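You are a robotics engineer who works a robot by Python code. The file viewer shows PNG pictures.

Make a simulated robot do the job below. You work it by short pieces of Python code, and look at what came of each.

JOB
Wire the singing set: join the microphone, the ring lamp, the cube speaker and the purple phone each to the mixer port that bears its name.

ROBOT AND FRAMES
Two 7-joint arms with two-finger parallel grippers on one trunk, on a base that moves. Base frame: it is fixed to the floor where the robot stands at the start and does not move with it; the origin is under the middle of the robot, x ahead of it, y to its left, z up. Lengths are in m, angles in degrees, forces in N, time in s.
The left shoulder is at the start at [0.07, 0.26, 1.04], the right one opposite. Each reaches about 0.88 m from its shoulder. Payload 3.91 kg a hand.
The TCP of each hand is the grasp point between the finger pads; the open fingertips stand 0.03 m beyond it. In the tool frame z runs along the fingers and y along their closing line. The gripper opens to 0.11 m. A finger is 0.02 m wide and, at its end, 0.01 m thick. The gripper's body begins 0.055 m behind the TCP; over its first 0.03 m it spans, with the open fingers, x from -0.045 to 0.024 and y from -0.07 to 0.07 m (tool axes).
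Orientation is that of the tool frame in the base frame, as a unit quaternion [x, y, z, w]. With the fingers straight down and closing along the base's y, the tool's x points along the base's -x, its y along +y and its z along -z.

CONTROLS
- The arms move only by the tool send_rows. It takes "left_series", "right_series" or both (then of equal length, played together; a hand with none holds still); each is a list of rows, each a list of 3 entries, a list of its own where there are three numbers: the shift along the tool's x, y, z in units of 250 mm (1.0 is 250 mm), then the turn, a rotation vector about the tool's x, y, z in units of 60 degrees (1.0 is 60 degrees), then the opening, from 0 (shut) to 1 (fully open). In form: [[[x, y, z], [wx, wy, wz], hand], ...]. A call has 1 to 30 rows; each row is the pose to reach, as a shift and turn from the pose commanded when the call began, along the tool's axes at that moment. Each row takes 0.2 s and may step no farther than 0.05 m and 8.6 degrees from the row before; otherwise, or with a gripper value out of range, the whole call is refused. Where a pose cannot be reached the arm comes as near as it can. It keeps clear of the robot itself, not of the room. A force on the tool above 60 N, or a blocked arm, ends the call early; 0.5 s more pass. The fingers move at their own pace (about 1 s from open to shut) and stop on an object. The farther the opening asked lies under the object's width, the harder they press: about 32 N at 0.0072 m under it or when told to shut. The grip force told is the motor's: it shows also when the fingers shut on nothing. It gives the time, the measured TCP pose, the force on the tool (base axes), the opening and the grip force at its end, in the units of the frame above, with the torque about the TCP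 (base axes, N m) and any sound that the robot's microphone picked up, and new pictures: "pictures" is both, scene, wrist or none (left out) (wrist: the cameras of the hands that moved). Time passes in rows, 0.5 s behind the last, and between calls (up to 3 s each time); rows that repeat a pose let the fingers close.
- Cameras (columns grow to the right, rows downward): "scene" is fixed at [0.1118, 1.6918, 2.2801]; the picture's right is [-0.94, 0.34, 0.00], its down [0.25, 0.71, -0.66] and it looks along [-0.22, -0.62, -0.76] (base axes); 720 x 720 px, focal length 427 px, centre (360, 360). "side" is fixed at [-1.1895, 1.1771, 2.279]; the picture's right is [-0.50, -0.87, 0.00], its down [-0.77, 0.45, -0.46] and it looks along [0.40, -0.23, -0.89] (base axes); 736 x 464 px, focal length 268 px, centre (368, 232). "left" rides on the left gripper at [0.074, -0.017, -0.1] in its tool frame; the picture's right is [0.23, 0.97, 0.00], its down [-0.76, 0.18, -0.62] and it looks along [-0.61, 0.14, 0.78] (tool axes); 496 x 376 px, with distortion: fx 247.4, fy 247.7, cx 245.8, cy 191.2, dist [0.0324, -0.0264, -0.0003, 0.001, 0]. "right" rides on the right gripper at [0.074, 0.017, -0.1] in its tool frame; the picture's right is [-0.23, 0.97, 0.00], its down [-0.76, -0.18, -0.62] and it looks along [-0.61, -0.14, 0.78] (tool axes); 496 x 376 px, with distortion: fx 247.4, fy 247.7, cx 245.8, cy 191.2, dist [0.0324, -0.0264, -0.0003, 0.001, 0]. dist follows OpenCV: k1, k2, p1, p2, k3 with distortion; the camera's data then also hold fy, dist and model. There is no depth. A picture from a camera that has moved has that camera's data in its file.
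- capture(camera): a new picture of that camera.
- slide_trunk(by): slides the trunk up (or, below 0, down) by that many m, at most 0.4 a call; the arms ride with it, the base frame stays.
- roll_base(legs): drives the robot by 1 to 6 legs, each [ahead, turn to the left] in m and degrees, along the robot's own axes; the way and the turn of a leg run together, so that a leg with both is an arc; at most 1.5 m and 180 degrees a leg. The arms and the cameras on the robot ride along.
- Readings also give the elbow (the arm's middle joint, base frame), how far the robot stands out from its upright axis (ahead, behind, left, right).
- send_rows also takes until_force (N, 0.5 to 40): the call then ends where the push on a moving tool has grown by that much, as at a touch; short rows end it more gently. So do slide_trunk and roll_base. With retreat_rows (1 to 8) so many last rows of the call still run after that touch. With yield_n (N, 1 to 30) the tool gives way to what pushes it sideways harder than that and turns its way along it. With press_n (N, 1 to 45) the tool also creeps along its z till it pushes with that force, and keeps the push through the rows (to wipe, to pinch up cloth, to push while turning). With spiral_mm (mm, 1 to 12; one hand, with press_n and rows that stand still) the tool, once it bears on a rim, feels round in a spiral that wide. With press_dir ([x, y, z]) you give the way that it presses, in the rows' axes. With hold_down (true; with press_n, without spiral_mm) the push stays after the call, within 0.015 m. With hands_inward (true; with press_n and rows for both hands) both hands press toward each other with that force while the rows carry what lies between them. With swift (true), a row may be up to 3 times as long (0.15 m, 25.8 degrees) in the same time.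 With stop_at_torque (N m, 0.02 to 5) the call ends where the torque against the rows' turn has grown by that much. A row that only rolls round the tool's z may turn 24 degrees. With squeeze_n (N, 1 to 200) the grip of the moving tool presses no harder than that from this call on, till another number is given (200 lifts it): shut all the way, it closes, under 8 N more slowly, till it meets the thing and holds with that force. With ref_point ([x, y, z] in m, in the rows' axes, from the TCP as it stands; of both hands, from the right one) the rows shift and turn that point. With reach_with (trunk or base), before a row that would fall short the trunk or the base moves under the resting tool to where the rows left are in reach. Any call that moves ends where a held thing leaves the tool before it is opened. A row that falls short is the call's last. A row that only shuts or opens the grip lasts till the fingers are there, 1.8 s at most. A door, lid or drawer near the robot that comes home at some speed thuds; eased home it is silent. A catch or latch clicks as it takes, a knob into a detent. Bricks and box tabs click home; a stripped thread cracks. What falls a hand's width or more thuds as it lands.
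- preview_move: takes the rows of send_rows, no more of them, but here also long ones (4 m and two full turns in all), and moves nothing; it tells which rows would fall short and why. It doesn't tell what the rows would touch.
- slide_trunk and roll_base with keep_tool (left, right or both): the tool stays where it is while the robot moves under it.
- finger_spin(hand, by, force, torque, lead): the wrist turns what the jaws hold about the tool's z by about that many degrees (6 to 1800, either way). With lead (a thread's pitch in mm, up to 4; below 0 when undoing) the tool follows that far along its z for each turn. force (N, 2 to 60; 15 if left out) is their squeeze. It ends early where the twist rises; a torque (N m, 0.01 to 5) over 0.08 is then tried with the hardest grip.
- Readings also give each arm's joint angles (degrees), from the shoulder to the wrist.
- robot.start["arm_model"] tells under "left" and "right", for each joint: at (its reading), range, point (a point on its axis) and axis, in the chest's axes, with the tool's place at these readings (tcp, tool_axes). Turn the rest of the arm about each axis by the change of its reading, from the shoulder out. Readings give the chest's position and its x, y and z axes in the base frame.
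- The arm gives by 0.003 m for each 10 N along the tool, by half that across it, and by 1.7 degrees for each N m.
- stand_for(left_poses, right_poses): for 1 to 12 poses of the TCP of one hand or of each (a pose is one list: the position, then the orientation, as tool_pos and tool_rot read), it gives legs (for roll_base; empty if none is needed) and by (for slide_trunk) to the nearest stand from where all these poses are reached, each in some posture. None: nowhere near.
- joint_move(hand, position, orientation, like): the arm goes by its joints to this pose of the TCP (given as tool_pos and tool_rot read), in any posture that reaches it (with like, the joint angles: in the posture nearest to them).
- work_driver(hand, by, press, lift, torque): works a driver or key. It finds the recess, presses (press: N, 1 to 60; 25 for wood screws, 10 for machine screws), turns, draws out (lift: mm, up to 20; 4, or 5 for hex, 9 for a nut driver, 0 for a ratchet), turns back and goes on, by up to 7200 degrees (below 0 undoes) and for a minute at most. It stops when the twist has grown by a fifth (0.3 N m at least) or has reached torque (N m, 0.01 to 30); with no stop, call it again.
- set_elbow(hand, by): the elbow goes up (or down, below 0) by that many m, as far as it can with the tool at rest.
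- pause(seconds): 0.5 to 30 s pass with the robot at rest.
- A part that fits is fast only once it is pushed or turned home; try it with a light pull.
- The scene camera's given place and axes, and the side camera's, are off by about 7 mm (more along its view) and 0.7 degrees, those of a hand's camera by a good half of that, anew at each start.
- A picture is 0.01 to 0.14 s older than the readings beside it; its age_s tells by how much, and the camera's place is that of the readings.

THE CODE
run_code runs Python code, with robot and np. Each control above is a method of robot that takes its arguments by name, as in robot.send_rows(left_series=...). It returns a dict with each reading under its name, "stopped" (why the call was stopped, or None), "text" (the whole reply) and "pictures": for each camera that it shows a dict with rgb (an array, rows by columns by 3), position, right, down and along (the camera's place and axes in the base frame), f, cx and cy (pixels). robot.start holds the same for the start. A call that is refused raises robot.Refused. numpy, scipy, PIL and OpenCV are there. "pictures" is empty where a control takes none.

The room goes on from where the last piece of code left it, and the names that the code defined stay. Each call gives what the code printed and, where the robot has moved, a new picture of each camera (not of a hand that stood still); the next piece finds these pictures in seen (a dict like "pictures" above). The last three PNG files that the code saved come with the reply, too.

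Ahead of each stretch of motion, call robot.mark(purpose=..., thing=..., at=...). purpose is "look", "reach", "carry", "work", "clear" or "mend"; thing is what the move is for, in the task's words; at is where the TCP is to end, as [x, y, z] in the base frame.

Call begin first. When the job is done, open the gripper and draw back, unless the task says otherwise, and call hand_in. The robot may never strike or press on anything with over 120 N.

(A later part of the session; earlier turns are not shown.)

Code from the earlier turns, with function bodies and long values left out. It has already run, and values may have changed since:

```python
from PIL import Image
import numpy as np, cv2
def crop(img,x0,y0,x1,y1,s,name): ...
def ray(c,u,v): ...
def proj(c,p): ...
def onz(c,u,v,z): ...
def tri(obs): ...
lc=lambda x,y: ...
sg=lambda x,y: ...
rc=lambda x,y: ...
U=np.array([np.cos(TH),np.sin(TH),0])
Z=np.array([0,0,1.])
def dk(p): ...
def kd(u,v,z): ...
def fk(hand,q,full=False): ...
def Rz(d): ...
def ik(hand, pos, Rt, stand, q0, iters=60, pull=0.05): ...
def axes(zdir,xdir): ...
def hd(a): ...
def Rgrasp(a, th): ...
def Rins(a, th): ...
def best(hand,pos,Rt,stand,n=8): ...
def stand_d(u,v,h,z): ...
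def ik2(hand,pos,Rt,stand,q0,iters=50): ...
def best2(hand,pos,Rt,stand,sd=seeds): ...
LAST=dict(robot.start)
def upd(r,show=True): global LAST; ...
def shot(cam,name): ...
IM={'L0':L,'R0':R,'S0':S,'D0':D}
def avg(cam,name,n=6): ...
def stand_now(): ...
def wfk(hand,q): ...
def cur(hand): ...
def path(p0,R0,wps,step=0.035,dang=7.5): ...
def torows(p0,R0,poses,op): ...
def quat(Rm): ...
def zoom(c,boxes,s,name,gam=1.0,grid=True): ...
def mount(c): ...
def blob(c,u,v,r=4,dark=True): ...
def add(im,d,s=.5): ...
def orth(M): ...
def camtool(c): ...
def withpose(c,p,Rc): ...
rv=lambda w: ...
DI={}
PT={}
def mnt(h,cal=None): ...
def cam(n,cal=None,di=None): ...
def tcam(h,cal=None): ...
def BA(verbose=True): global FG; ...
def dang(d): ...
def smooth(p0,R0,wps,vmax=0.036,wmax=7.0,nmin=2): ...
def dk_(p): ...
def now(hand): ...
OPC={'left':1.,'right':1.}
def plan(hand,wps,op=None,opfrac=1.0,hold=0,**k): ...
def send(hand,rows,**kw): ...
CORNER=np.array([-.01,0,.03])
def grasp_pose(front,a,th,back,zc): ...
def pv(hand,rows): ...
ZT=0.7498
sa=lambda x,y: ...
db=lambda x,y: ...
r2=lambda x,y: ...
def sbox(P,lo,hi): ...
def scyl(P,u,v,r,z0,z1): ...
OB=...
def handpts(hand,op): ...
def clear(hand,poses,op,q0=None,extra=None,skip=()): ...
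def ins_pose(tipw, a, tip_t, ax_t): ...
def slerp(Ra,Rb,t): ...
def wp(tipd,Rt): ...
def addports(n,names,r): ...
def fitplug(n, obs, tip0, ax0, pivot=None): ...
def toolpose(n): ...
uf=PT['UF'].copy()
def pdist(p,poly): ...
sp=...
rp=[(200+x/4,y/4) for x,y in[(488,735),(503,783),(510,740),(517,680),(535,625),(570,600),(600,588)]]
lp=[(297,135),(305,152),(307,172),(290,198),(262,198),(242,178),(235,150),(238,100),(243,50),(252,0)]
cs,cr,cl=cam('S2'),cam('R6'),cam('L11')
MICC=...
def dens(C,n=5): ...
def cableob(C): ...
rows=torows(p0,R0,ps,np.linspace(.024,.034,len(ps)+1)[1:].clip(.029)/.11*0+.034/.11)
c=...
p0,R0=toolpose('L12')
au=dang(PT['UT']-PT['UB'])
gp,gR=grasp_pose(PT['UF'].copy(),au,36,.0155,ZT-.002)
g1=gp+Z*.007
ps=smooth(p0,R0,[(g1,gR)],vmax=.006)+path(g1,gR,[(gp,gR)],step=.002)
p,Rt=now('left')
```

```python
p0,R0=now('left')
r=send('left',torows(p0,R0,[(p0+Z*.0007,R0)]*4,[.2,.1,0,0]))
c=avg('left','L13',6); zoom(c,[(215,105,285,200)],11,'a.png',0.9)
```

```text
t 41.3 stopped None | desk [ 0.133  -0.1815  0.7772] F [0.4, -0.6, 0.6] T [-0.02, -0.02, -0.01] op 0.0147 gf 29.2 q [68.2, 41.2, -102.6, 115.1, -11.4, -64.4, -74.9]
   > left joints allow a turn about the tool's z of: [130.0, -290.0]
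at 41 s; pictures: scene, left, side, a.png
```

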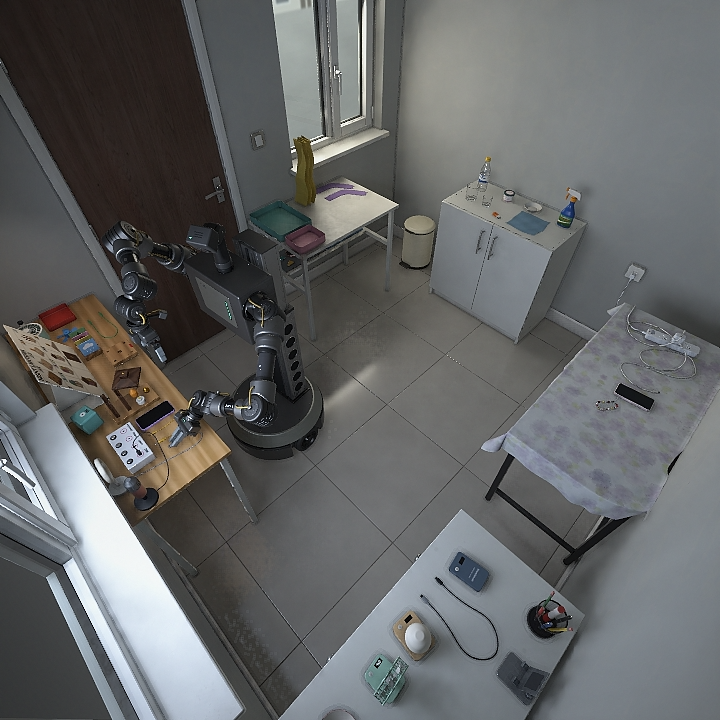

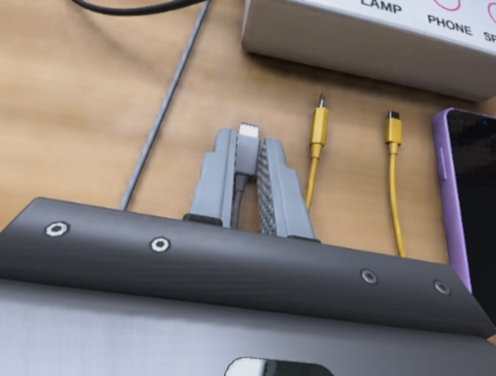

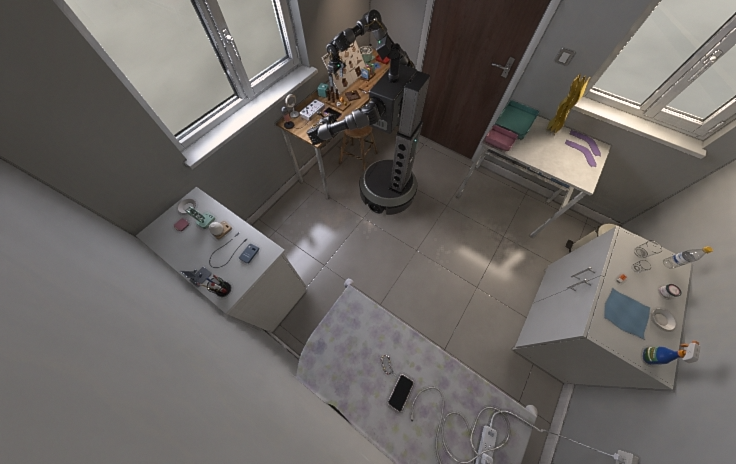

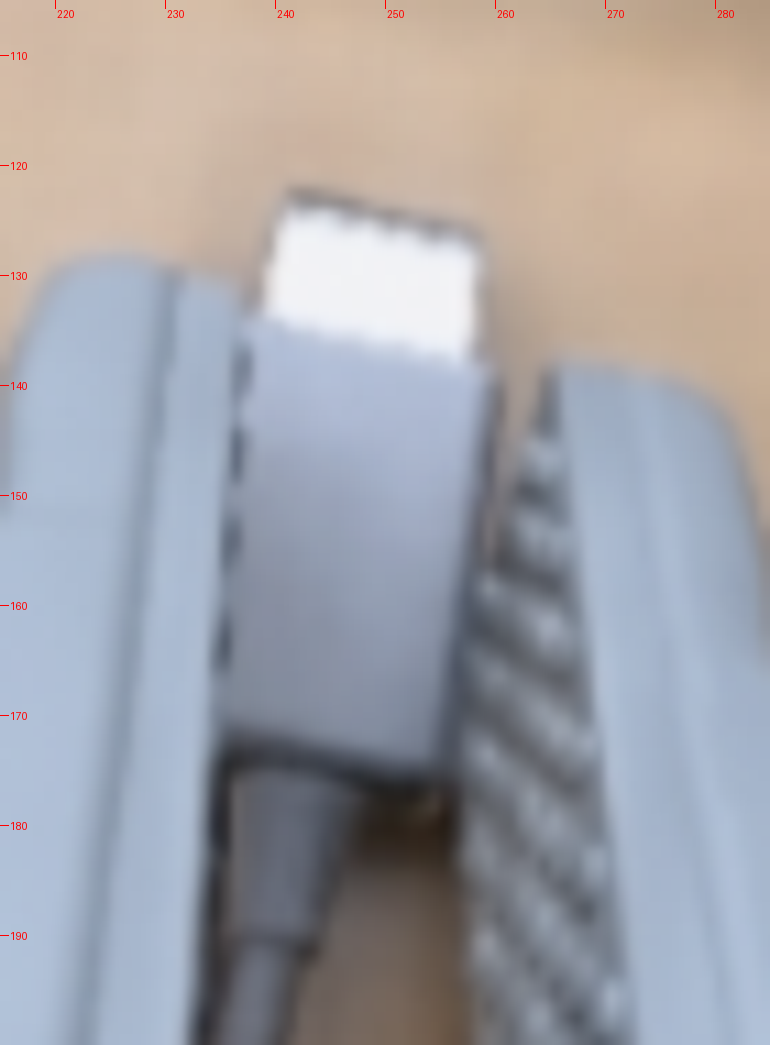

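```python
c=cam('L13'); p0,R0=toolpose('L13')
zc=(p0+R0@CORNER)[2]-.0007; print('desk z by corner',zc)
tip=onz(c,250.0,123.8,zc+.006)-Z*.00225; fr=onz(c,248.3,136.0,zc+.0075)-Z*.00375; bk=onz(c,244.7,173,zc+.0075)-Z*.00375
tip_t=R0.T@(tip-p0); ax_t=R0.T@(fr-bk); ax_t[1]=0; ax_t/=np.linalg.norm(ax_t); print(tip_t,R0.T@(fr-p0),R0.T@(bk-p0),np.degrees(np.arctan2(ax_t[0],ax_t[2])),np.linalg.norm(tip-fr))
c=cam('L6'); sl=[onz(c,*p,PT['P2'][2]) for p in((207.3,99.8),(211,96.7),(225.3,104.8),(221.7,107.4))]; print([dk(s) for s in sl])
c=cam('L2'); sl=[onz(c,*p,PT['P2'][2]) for p in((355.3,75.4),(360.7,77),(359.7,89),(354.4,87.5))]; print([dk(s) for s in sl])
pI,RI=ins_pose(PT['P2']+Z*.007,-90,tip_t,ax_t)
wps=[(p0+Z*.03-U*.005,slerp(R0,RI,.03)),wp((.155,-.225,.825),slerp(R0,RI,.35)),wp((.185,-.27,.845),slerp(R0,RI,.72)),wp((.25,-.275,.84),slerp(R0,RI,.97)),(pI,RI)]
ps=smooth(p0,R0,wps); print(len(ps))
for k in (10,14,17,19,21,len(ps)): clear('left',ps[max(0,k-4):k] if k>10 else ps[:k],.015,None,extra=[[*tip_t,.005]])
clear('left',ps+[(pI-Z*.017,RI)],.015,LAST['left_joint angles'])
rows=torows(p0,R0,ps,0); pv('left',rows)
```

```text
desk z by corner 0.7502194723148681
[ 0.0066 -0.0003  0.0476] [ 0.0012 -0.0004  0.0401] [-0.0128  0.0008  0.021 ] 36.073286610166384 0.009221491082349369
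[array([ 0.2621, -0.2528,  0.794 ]), array([ 0.2616, -0.2466,  0.794 ]), array([ 0.2752, -0.2466,  0.794 ]), array([ 0.2756, -0.2523,  0.794 ])]
[array([ 0.2756, -0.2465,  0.794 ]), array([ 0.2755, -0.2526,  0.794 ]), array([ 0.2613, -0.2525,  0.794 ]), array([ 0.2615, -0.2466,  0.794 ])]
20
clear {'desk': (0.0198, 0, [0.007, -0.0, 0.048]), 'miccable': (0.0327, 2, [0.007, -0.0, 0.048])} jm 99 None
clear {} jm 99 None
clear {'miccable': (0.0309, 3, [0.01, -0.008, -0.01])} jm 99 None
clear {'mixer': (0.0155, 3, [0.007, -0.0, 0.048]), 'knobs': (0.0256, 3, [0.01, 0.018, 0.03]), 'ring': (0.0261, 3, [0.024, 0.07, -0.055]), 'miccable': (0.0021, 3, [0.01, -0.008, -0.03]), 'micplug': (0.0337, 3, [0.01, 0.008, 0.01])} jm 99 None
clear {'mixer': (0.0015, 2, [0.007, -0.0, 0.048]), 'knobs': (0.0129, 2, [0.01, 0.018, 0.03]), 'ring': (0.0213, 2, [-0.045, 0.07, -0.085]), 'miccable': (0.0021, 1, [0.01, -0.008, -0.03]), 'micplug': (0.0188, 2, [0.01, -0.008, 0.01])} jm 99 None
clear {'mixer': (0.0015, 3, [0.007, -0.0, 0.048]), 'knobs': (0.0129, 3, [0.01, 0.018, 0.03]), 'ring': (0.0213, 3, [-0.045, 0.07, -0.085]), 'miccable': (0.0021, 2, [0.01, -0.008, -0.03]), 'micplug': (0.0188, 3, [0.01, -0.008, 0.01])} jm 99 None
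clear {'desk': (0.0219, 0, [-0.01, -0.018, 0.03]), 'mixer': (0.0017, 20, [0.01, -0.008, 0.03]), 'knobs': (0.0118, 20, [-0.01, 0.018, 0.03]), 'mic': (0.0388, 20, [0.0, 0.0, -0.19]), 'ring': (0.0213, 20, [-0.01, 0.07, -0.055]), 'miccable': (0.0021, 18, [0.01, -0.008, -0.03]), 'micplug': (0.0092, 20, [0.01, -0.008, -0.01])} jm 14 [  89.    8. -124.   34.  -40.   58.   46.]
20 rows: every row is in reach
at 41 s; pictures: scene, side
```

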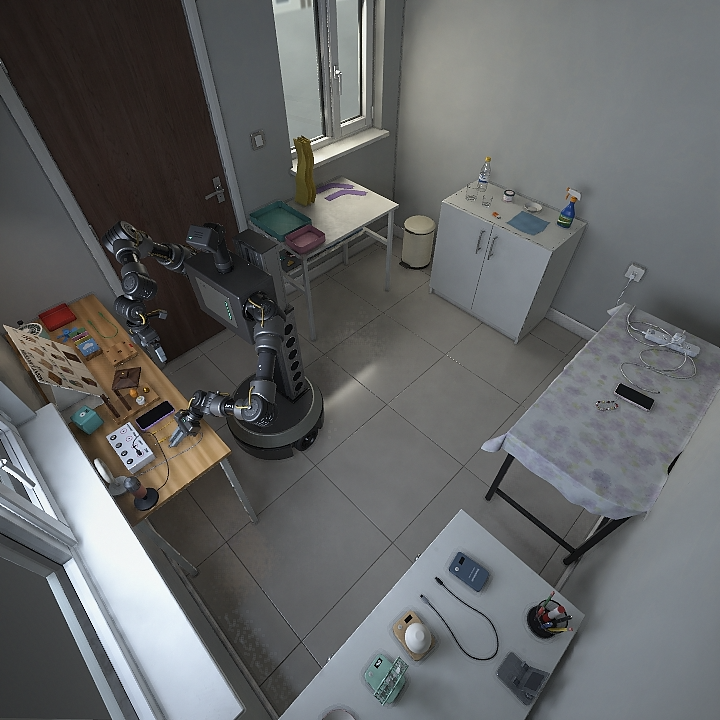

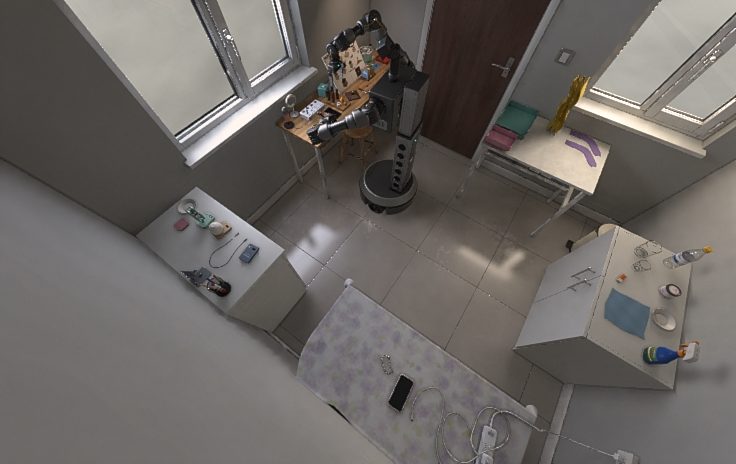

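```python
wps=[(p0+Z*.03-U*.005,slerp(R0,RI,.03)),wp((.155,-.225,.825),slerp(R0,RI,.35)),wp((.19,-.275,.843),slerp(R0,RI,.74)),wp((.258,-.28,.832),slerp(R0,RI,.98)),(pI,RI)]
ps=smooth(p0,R0,wps,vmax=.028)
clear('left',ps,.015,LAST['left_joint angles'],extra=[[*tip_t,.005]])
rows=torows(p0,R0,ps,0)
if pv('left',rows):
    robot.mark(purpose='carry',thing="the ring lamp's plug to the LAMP port",at=pI.tolist())
    r=send('left',rows)
    c=avg('left','L14',8); zoom(c,[(205,90,295,200)],10,'a.png',0.7)
    c=avg('right','R7',12); zoom(c,[(255,140,365,220)],12,'b.png',1.0)
    p,Rt=toolpose('L14'); print(proj(cam('L14'),PT['P2']),dk(p+Rt@tip_t),Rt@ax_t,proj(cam('R7'),p+Rt@tip_t))
    c=avg('scene','S3',3); zoom(c,[(90,400,230,530)],7,'c.png',0.8)
```

```text
clear {'desk': (0.015, 0, [0.007, -0.0, 0.048]), 'mixer': (0.0015, 20, [0.007, -0.0, 0.048]), 'knobs': (0.0129, 20, [0.01, 0.018, 0.03]), 'ring': (0.0213, 20, [-0.01, 0.07, -0.085]), 'miccable': (0.0007, 19, [0.01, -0.008, -0.03]), 'micplug': (0.0188, 20, [0.01, -0.008, 0.01])} jm 14 [  91.    8. -123.   35.  -42.   57.   45.]
21 rows: every row is in reach
t 46.0 stopped None | desk [ 0.2691 -0.2265  0.8429] F [-0.9, -0.2, -0.4] T [0.06, 0.01, 0.01] op 0.0147 gf 29.4 q [88.6, 3.1, -119.9, 22.0, -55.9, 60.1, 31.8]
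   > left joints allow a turn about the tool's z of: [250.0, -140.0]
[248.8336 116.2811] [ 0.2696 -0.2498  0.8002] [ 0.0018  0.0035 -1.    ] [296.6839 180.6659]
at 46 s; pictures: scene, left, side, a.png, b.png, c.png
```

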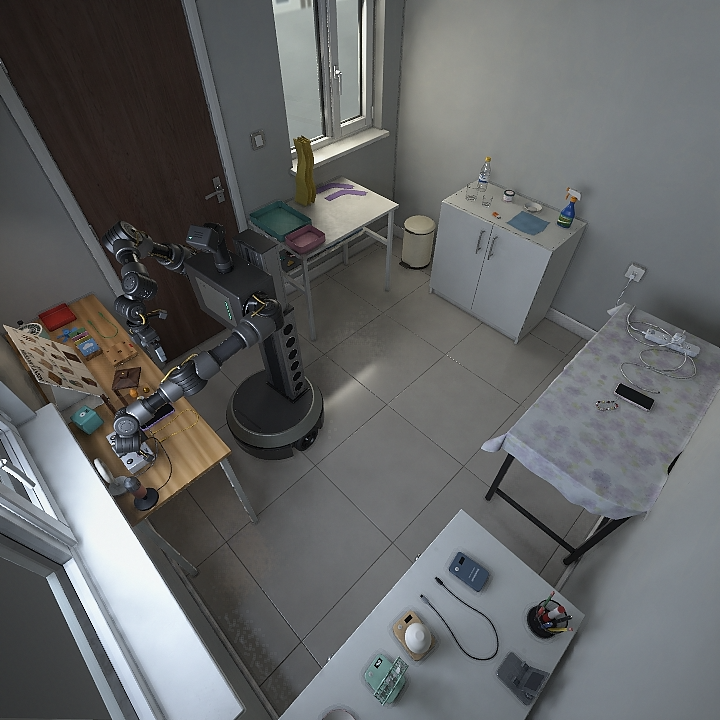

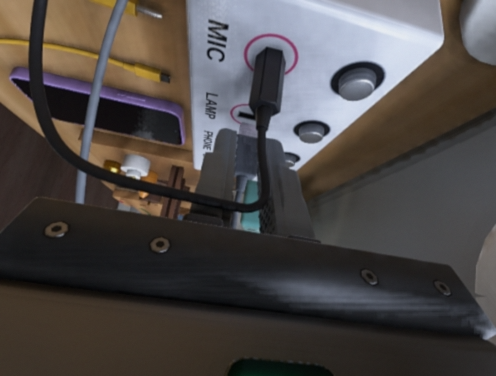

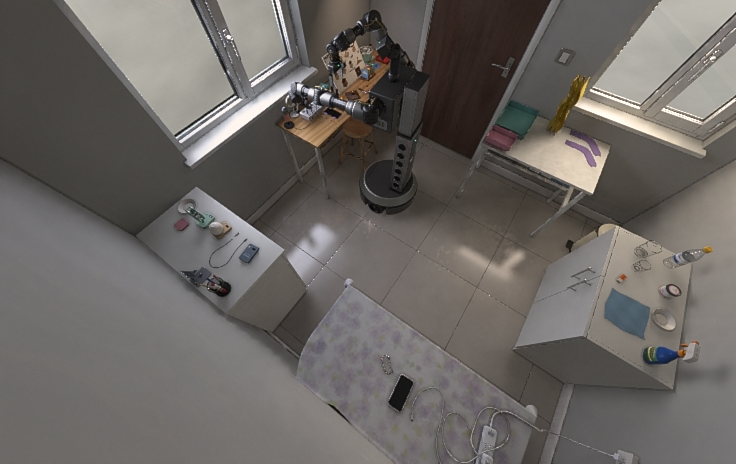

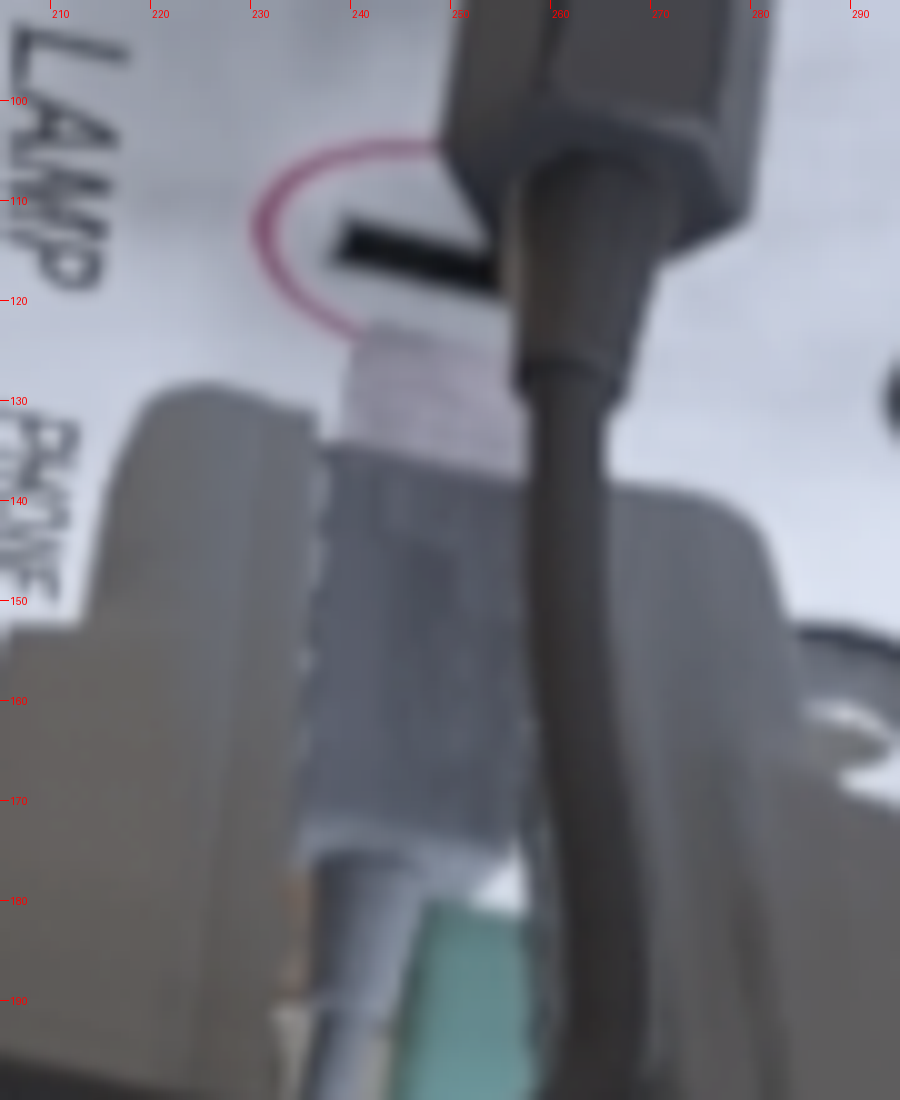

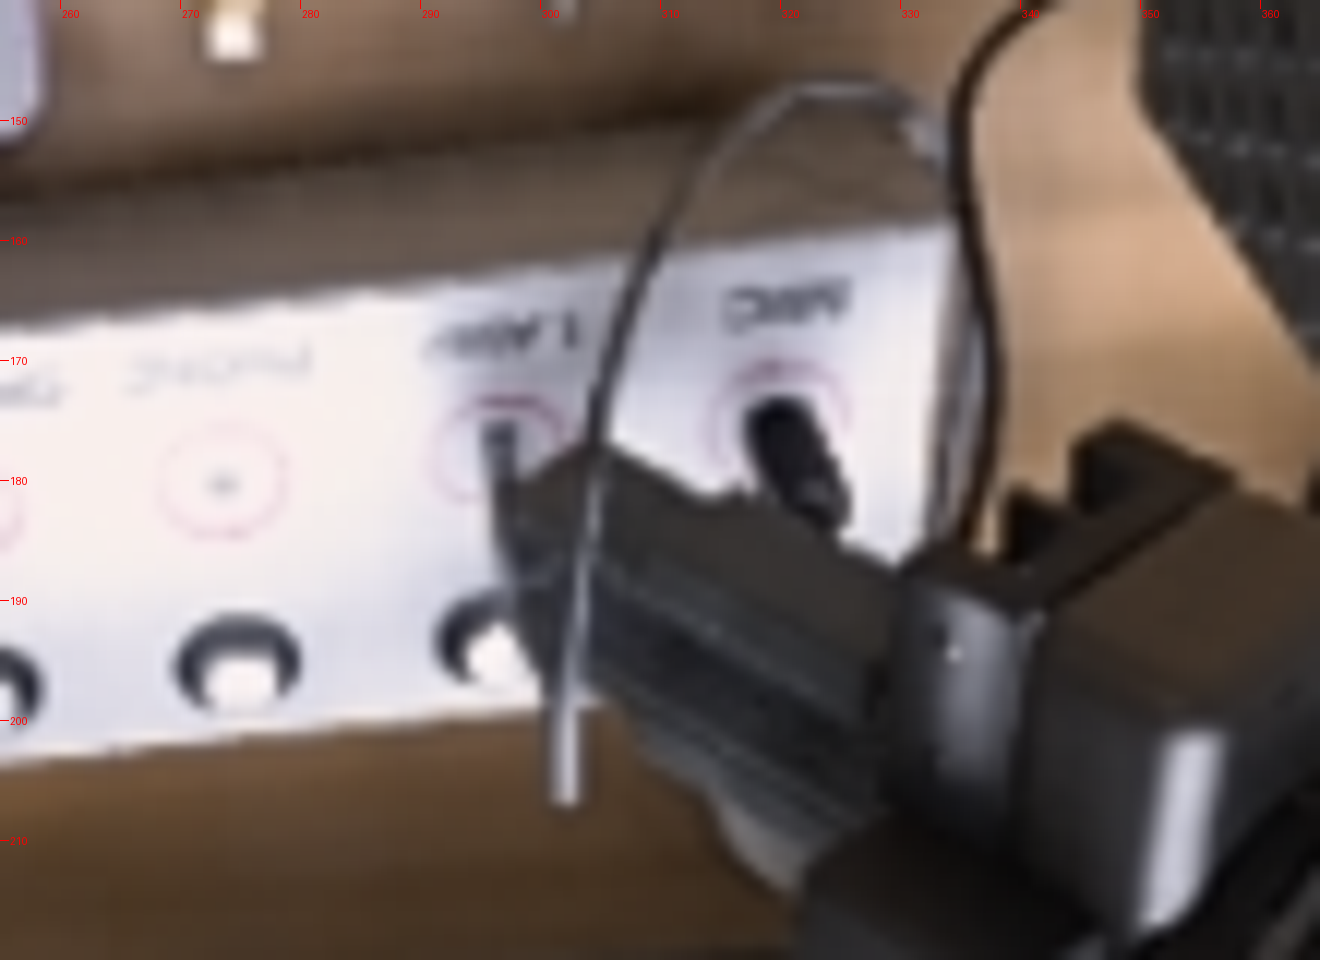

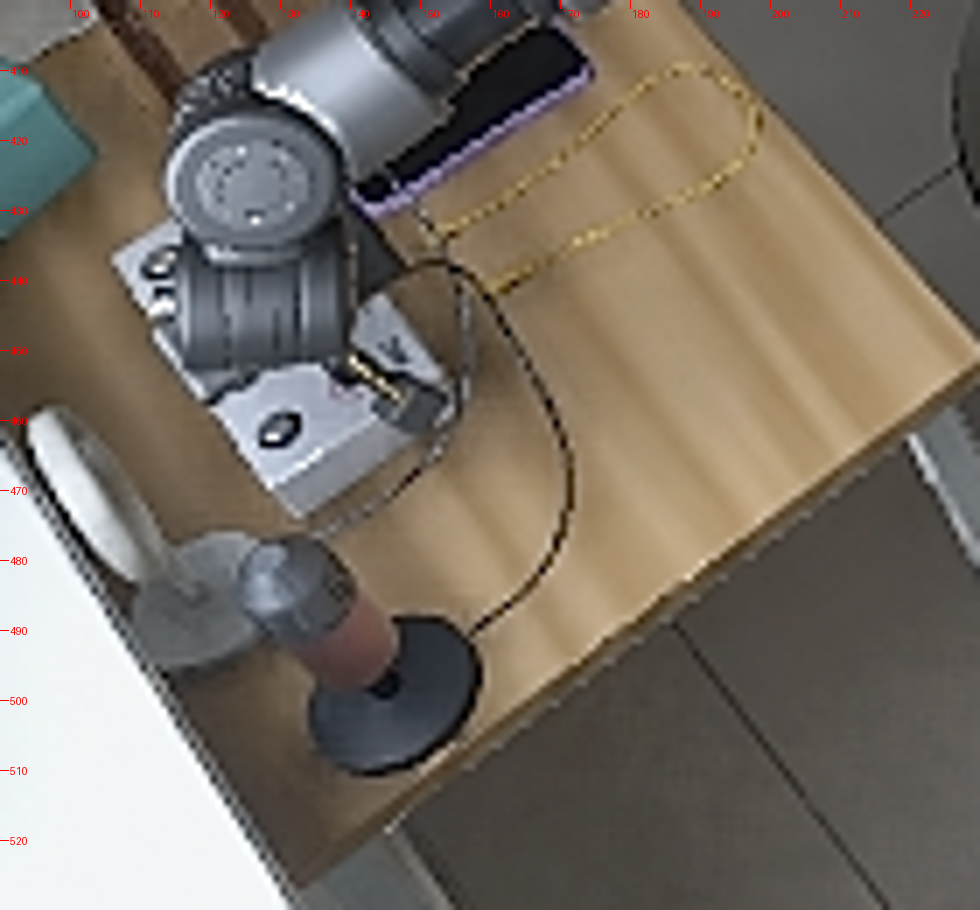

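```python
c=cam('L14'); p0,R0=toolpose('L14')
e=onz(c,238.7,114.0,PT['P2'][2]); print('slot end',dk(e),'expected',dk(PT['P2']-U*.0069))
e2=onz(c,253,117.3,PT['P2'][2]); print('slot line',dk(e2),dang(e2-e))
hole=e+U*.0069; hole=hole*.7+PT['P2']*.3
tipw=p0+R0@tip_t; print(dk(tipw),dk(hole),'closing line',dang(R0[:,1]))
pI,RI=ins_pose(hole+Z*.004,-90,tip_t,ax_t)
ps=[((p0+pI)/2,RI),(pI,RI)]+[(pI-Z*z,RI) for z in np.arange(.001,.0141,.001)]
robot.mark(purpose='work',thing="press the ring lamp's plug into the LAMP port",at=(pI-Z*.013).tolist())
r=send('left',torows(p0,R0,ps,0),until_force=4)
c=avg('left','L15',6); zoom(c,[(205,90,295,200)],10,'a.png',0.7)
p,Rt=toolpose('L15'); print(dk(p+Rt@tip_t))
```

```text
slot end [ 0.2618 -0.2497  0.794 ] expected [ 0.2615 -0.2496  0.794 ]
slot line [ 0.2711 -0.2496  0.794 ] 0.3570220585622434
[ 0.2696 -0.2498  0.8002] [ 0.2686 -0.2496  0.794 ] closing line 0.17518470062136846
t 48.7 stopped stopped in row 11 (left hand): the force on the tool changed by as much as was asked; the commanded pose now lies on the row's line, as far along as the tool got | desk [ 0.2685 -0.2256  0.8356] F [0.3, -1.4, 0.8] T [-0.01, -0.03, 0.04] op 0.0147 gf 29.3 q [87.8, 3.2, -119.4, 22.1, -55.6, 59.4, 31.6]
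   > left joints allow a turn about the tool's z of: [250.0, -140.0]
   > stopped in row 11 (left hand): the force on the tool changed by as much as was asked; the commanded pose now lies on the row's line, as far along as the tool got
[ 0.268  -0.2488  0.7928]
at 49 s; pictures: scene, left, side, a.png
```

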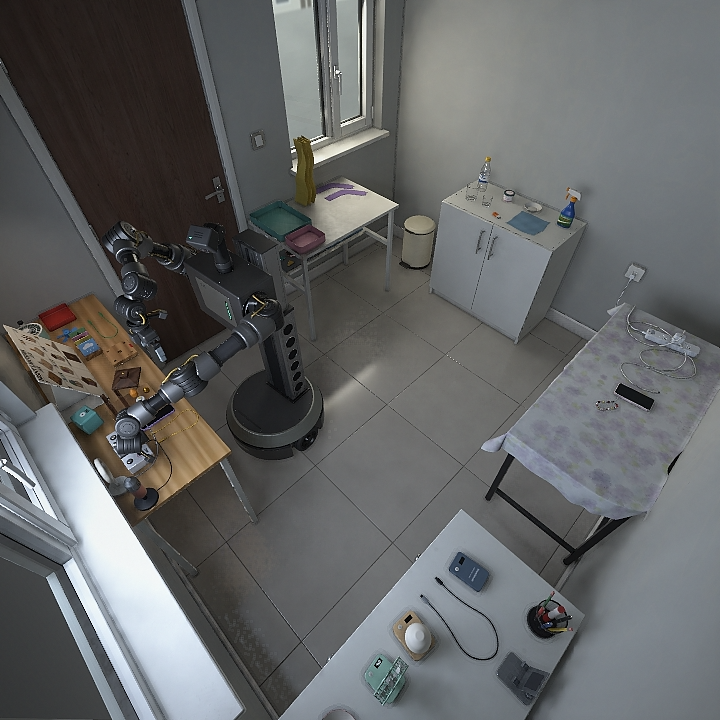

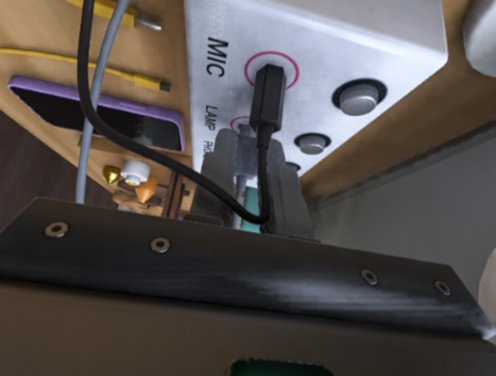

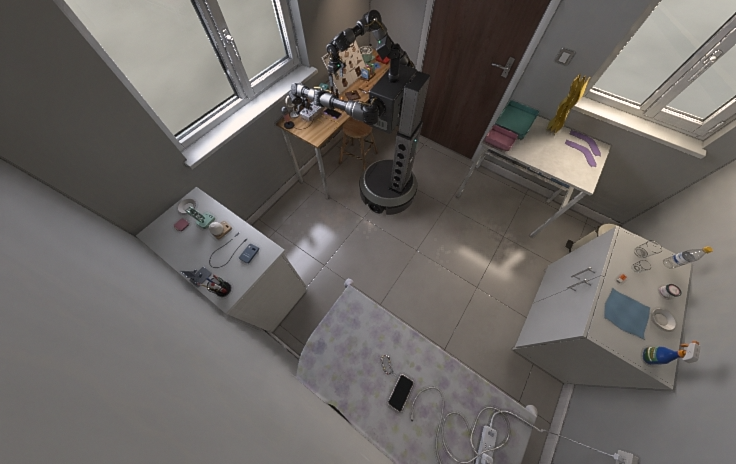

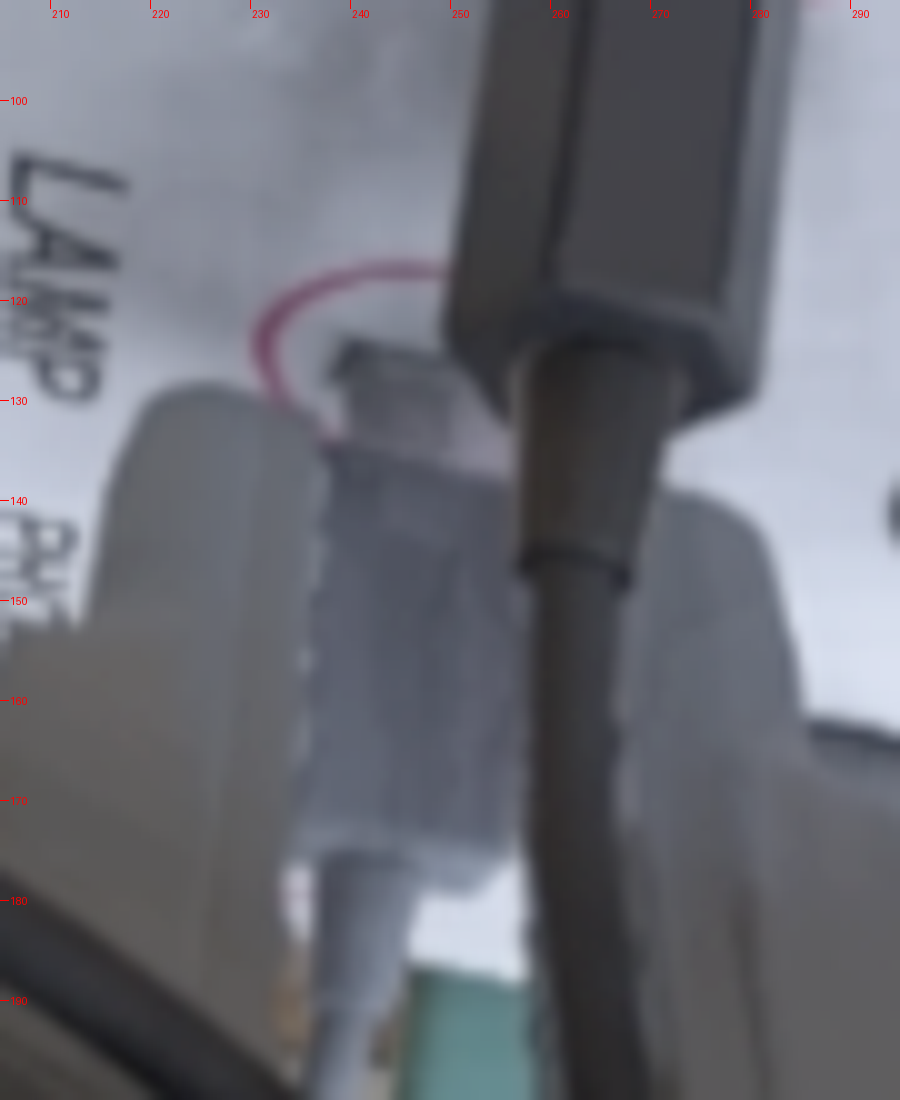

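```python
p0,R0=toolpose('L15')
ps=[(p0-Z*z,R0) for z in np.arange(.001,.0151,.00125)]
r=send('left',torows(p0,R0,ps,0),until_force=16)
c=avg('left','L16',6); zoom(c,[(205,90,295,200)],10,'a.png',0.7)
p,Rt=toolpose('L16'); print(dk(p+Rt@tip_t))
```

```text
t 51.3 stopped None | desk [ 0.2681 -0.2265  0.8282] F [-1.6, 0.7, 12.6] T [-0.19, -0.11, 0.03] op 0.0147 gf 29.1 q [86.9, 3.0, -121.1, 21.3, -52.6, 61.1, 33.4]
   > left joints allow a turn about the tool's z of: [250.0, -140.0]
   > heard: snap
[ 0.2682 -0.2501  0.7863]
at 51 s; pictures: scene, left, side, a.png
```

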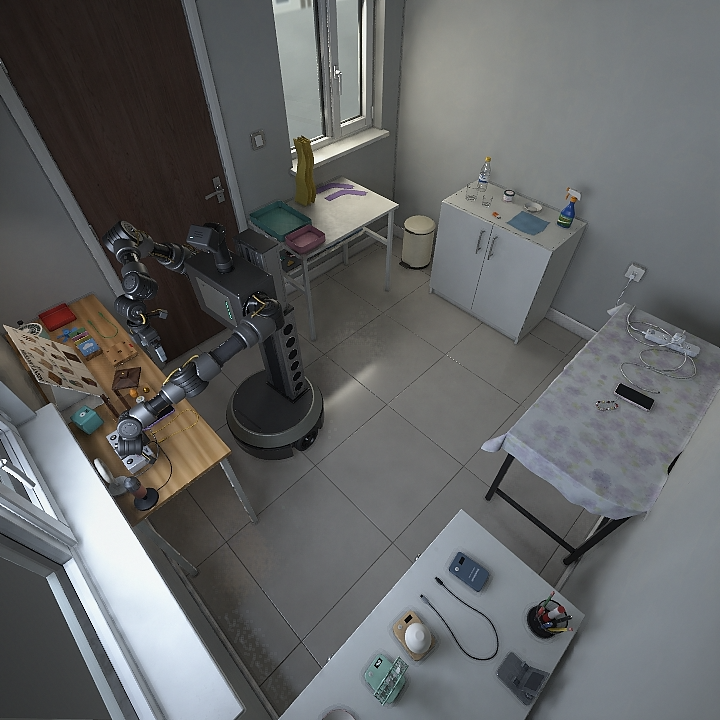

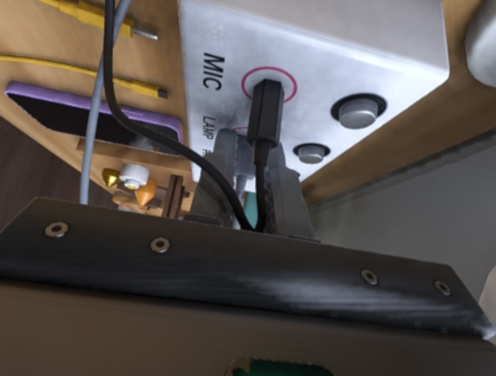

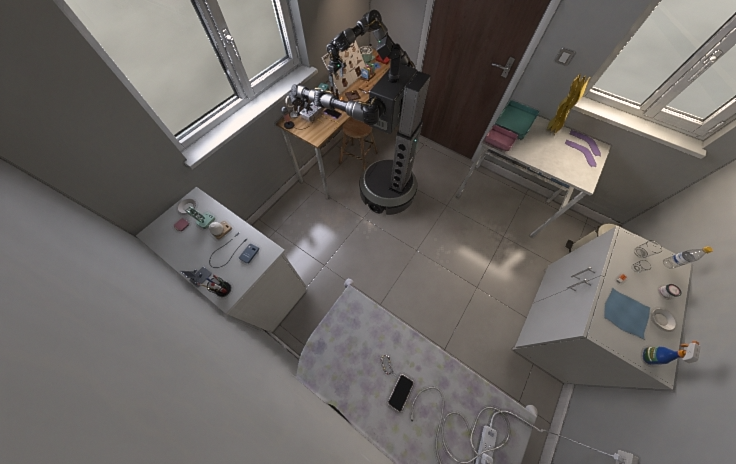

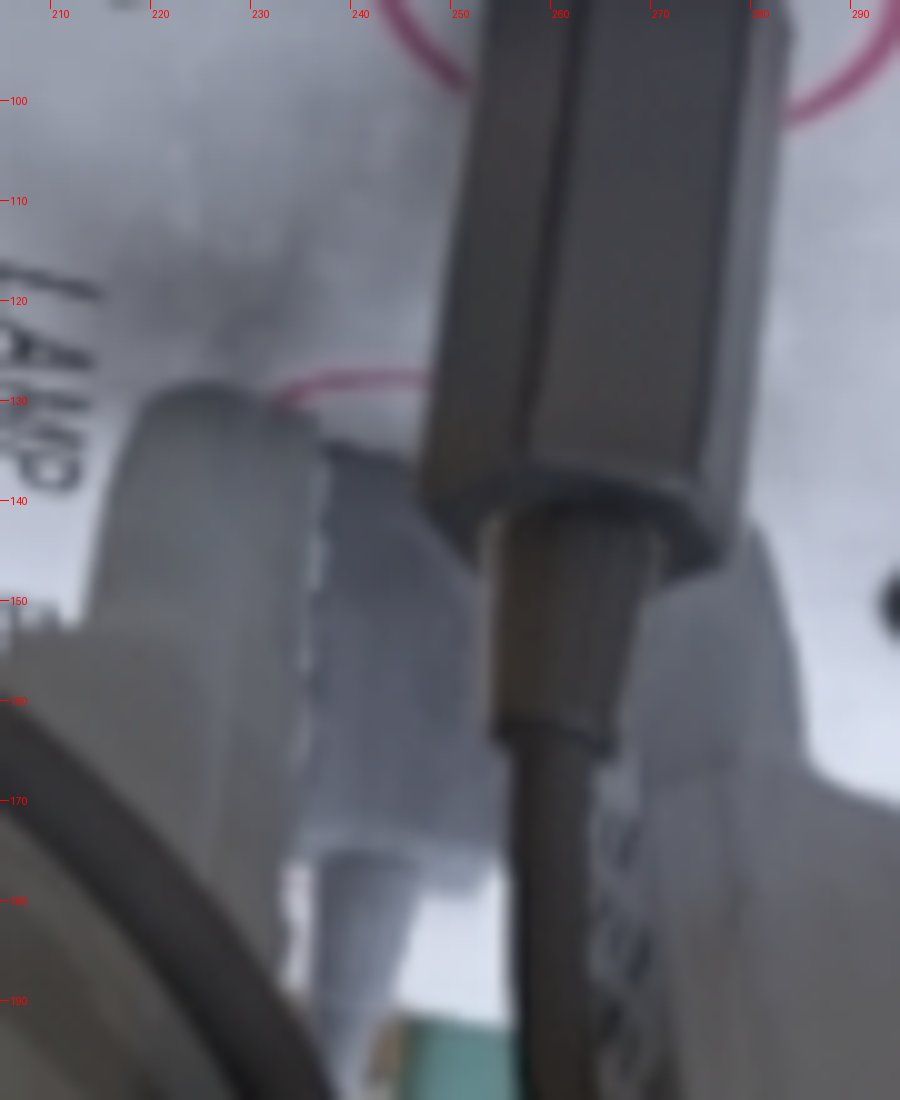

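```python
p0,R0=toolpose('L16')
ps=[(p0+Z*z,R0) for z in (.004,.0075,.0098,.0098,.0098)]
r=send('left',torows(p0,R0,ps,0))
c=avg('left','L17',4); zoom(c,[(205,90,295,200)],8,'a.png',0.7)
p,Rt=toolpose('L17'); print(dk(p+Rt@tip_t))
```

```text
t 52.4 stopped None | desk [ 0.2683 -0.227   0.8285] F [-0.6, 0.9, -4.4] T [0.2, -0.02, -0.02] op 0.0147 gf 29.1 q [87.3, 3.0, -120.5, 21.9, -54.1, 60.0, 32.8]
   > left joints allow a turn about the tool's z of: [250.0, -140.0]
[ 0.2679 -0.2491  0.7857]
at 52 s; pictures: scene, side, a.png
```

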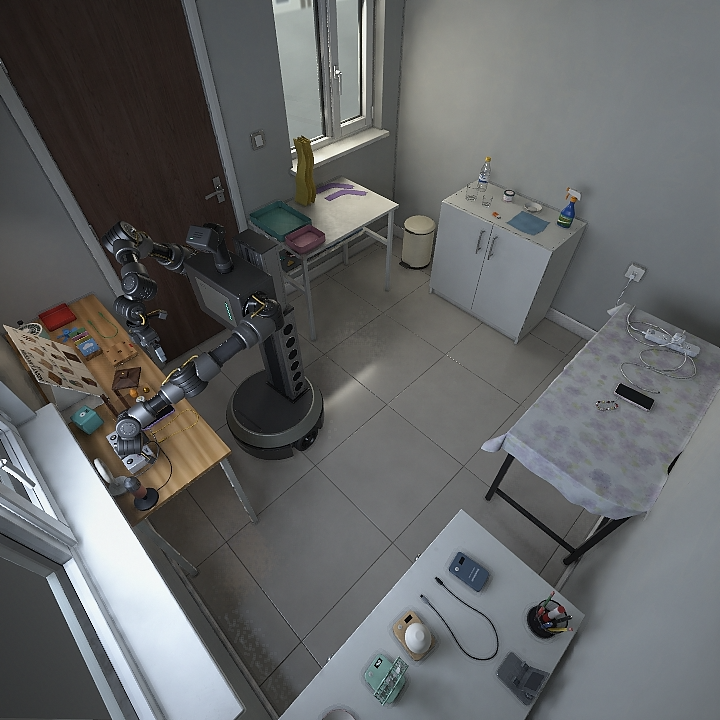

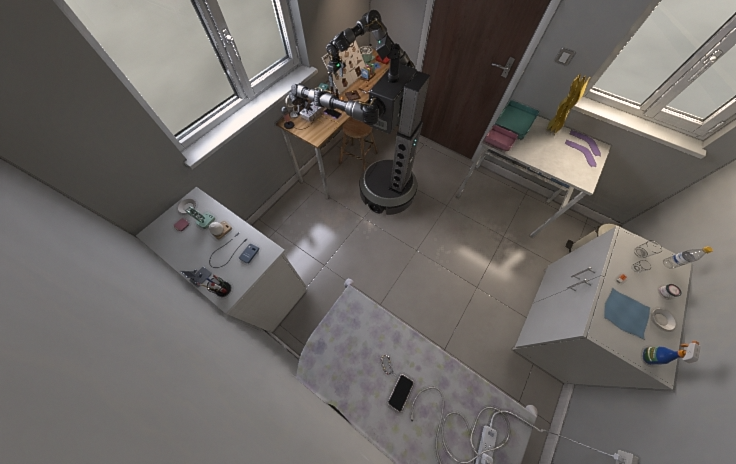

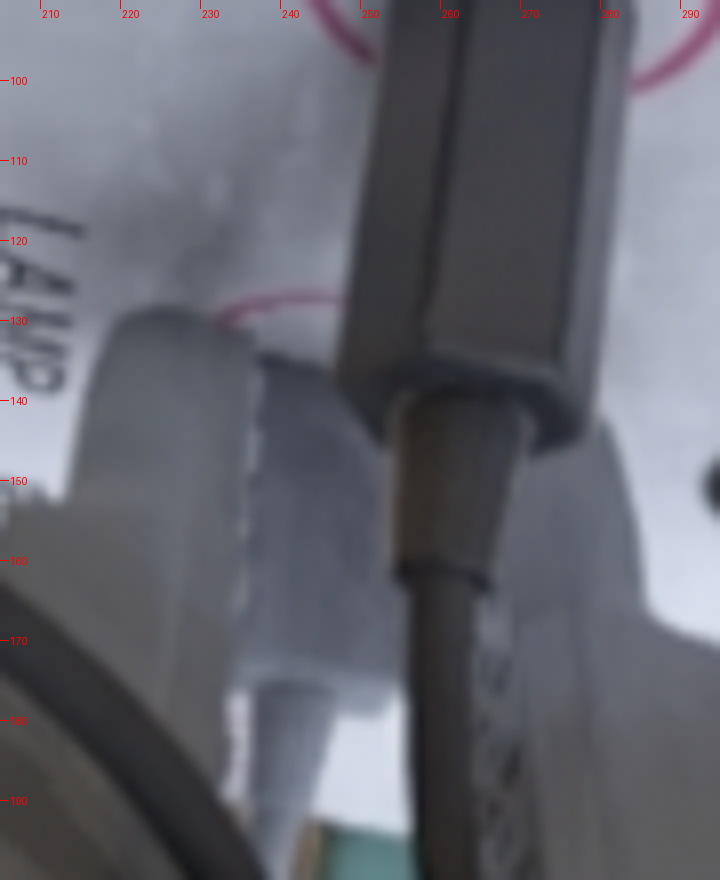

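```python
p0,R0=now('left'); zt=R0[:,2]
Rw=Rins(-70,36)
pa=p0-Z*.002
wps=[(pa-zt*.012+Z*.002,R0),(pa-zt*.05+Z*.02,R0),(pa-zt*.09+Z*.045-U*.015,slerp(R0,Rw,.2)),(kd(.13,-.19,.965),Rw)]
ps=[(pa,R0)]*2+smooth(pa,R0,wps,vmax=.025)
OB.pop('miccable')
clear('left',ps,.027,LAST['left_joint angles'])
rows=torows(p0,R0,ps,[.19]+[.027/.11]*(len(ps)-1))
if pv('left',rows):
    robot.mark(purpose='clear',thing="the ring lamp's plug",at=ps[-1][0].tolist())
    r=send('left',rows)
    c=avg('right','R8',6); Image.fromarray(c['rgb'][0:250,200:450]).resize((1000,1000),Image.LANCZOS).save('b.png')
    c=avg('scene','S4',3); zoom(c,[(90,400,230,530)],7,'c.png',0.8)
```

```text
clear {'mixer': (0.0015, 1, [0.01, 0.024, 0.03]), 'knobs': (0.0062, 2, [0.01, 0.024, 0.03]), 'mic': (0.0375, 4, [0.082, -0.019, -0.11]), 'ring': (0.0213, 3, [0.024, 0.07, -0.11]), 'micplug': (0.0123, 1, [0.01, 0.014, -0.01])} jm 23 [ 97.  43. -88. 101. -60.  15.  79.]
14 rows: every row is in reach
t 55.8 stopped None | desk [ 0.1292 -0.1892  0.9665] F [-0.3, 0.1, 0.6] T [0.02, 0.01, 0.01] op 0.0266 gf 0.1 q [92.3, 43.0, -79.8, 100.5, -65.9, 14.0, 77.3]
   > left joints allow a turn about the tool's z of: [260.0, -100.0]
at 56 s; pictures: scene, left, side, b.png, c.png
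```

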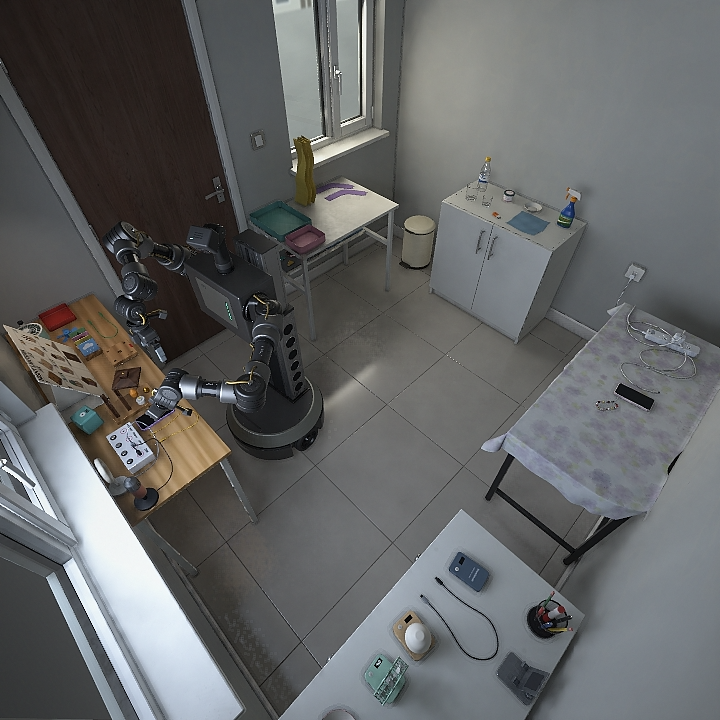

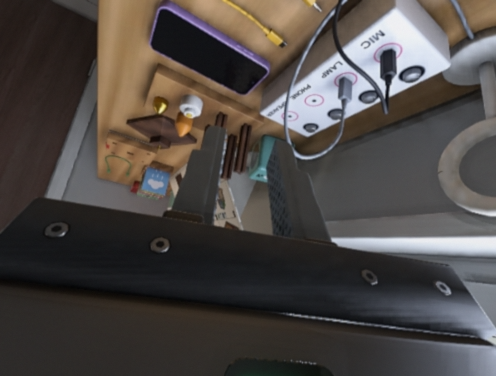

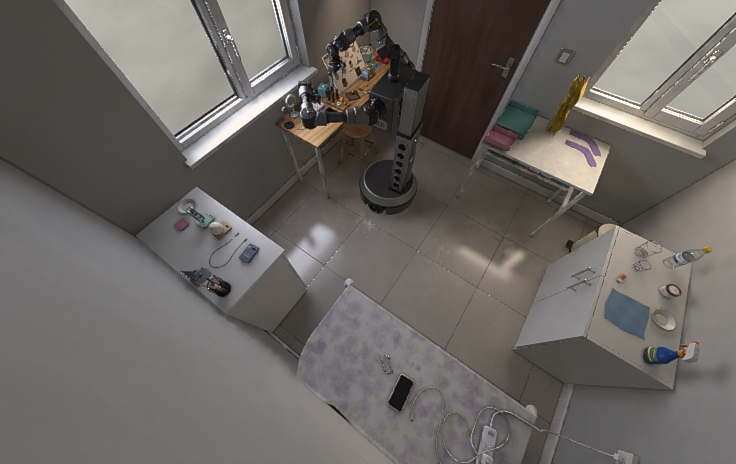

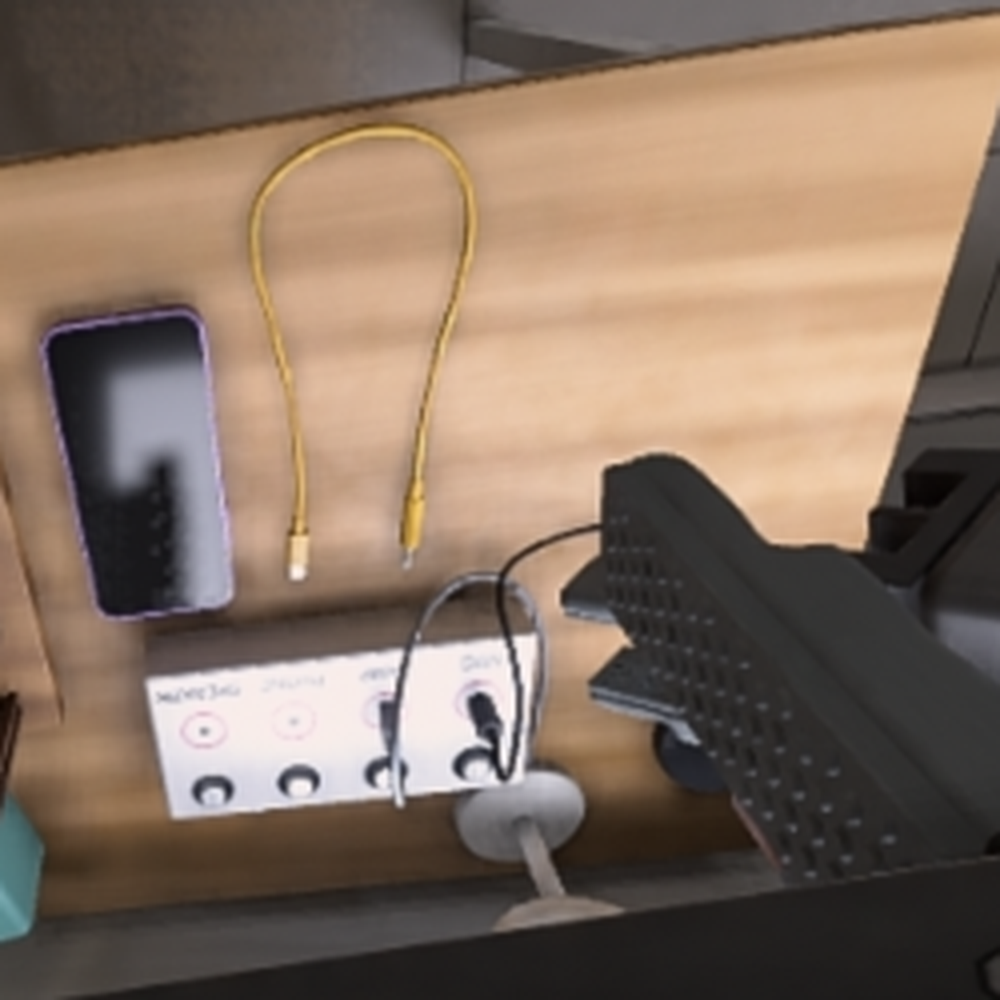

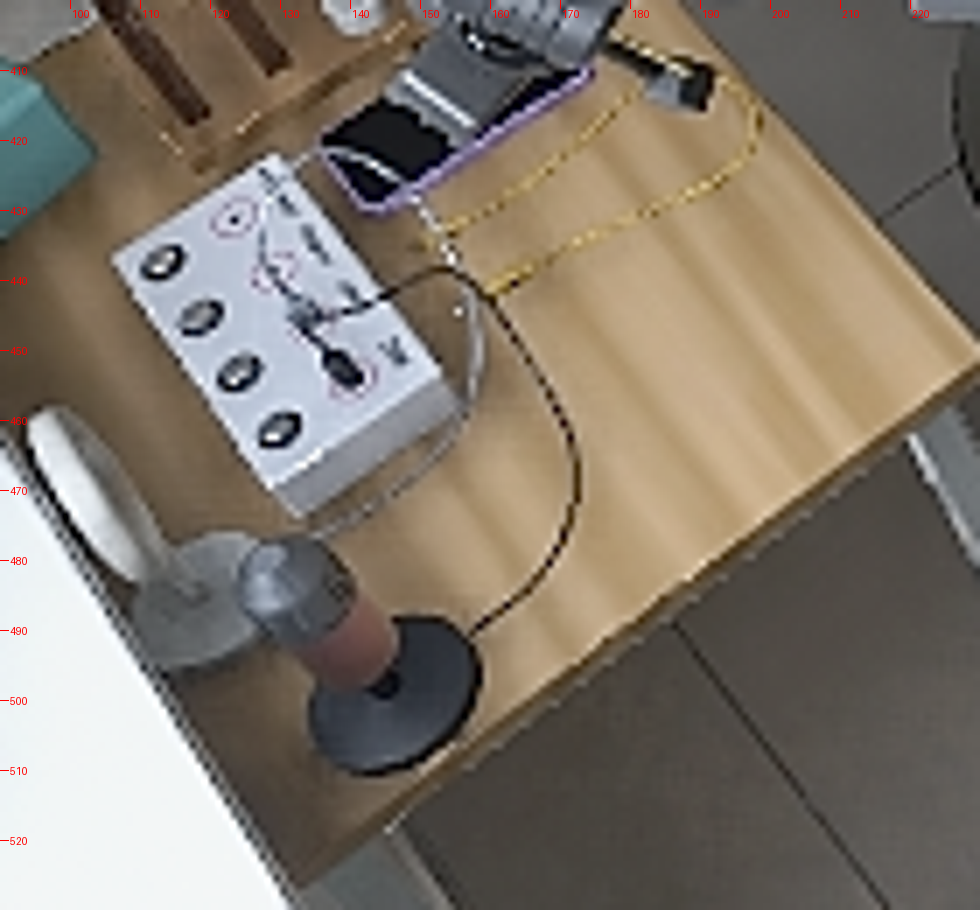

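```python
c=avg('scene','S5',10); DI['S5']=DI['S0']; zoom(c,[(55,285,145,375)],12,'a.png',0.8)
c=avg('left','L18',8); zoom(c,[(90,110,290,235)],7,'b.png',0.6)
```

```text
at 56 s; pictures: a.png, b.png
```

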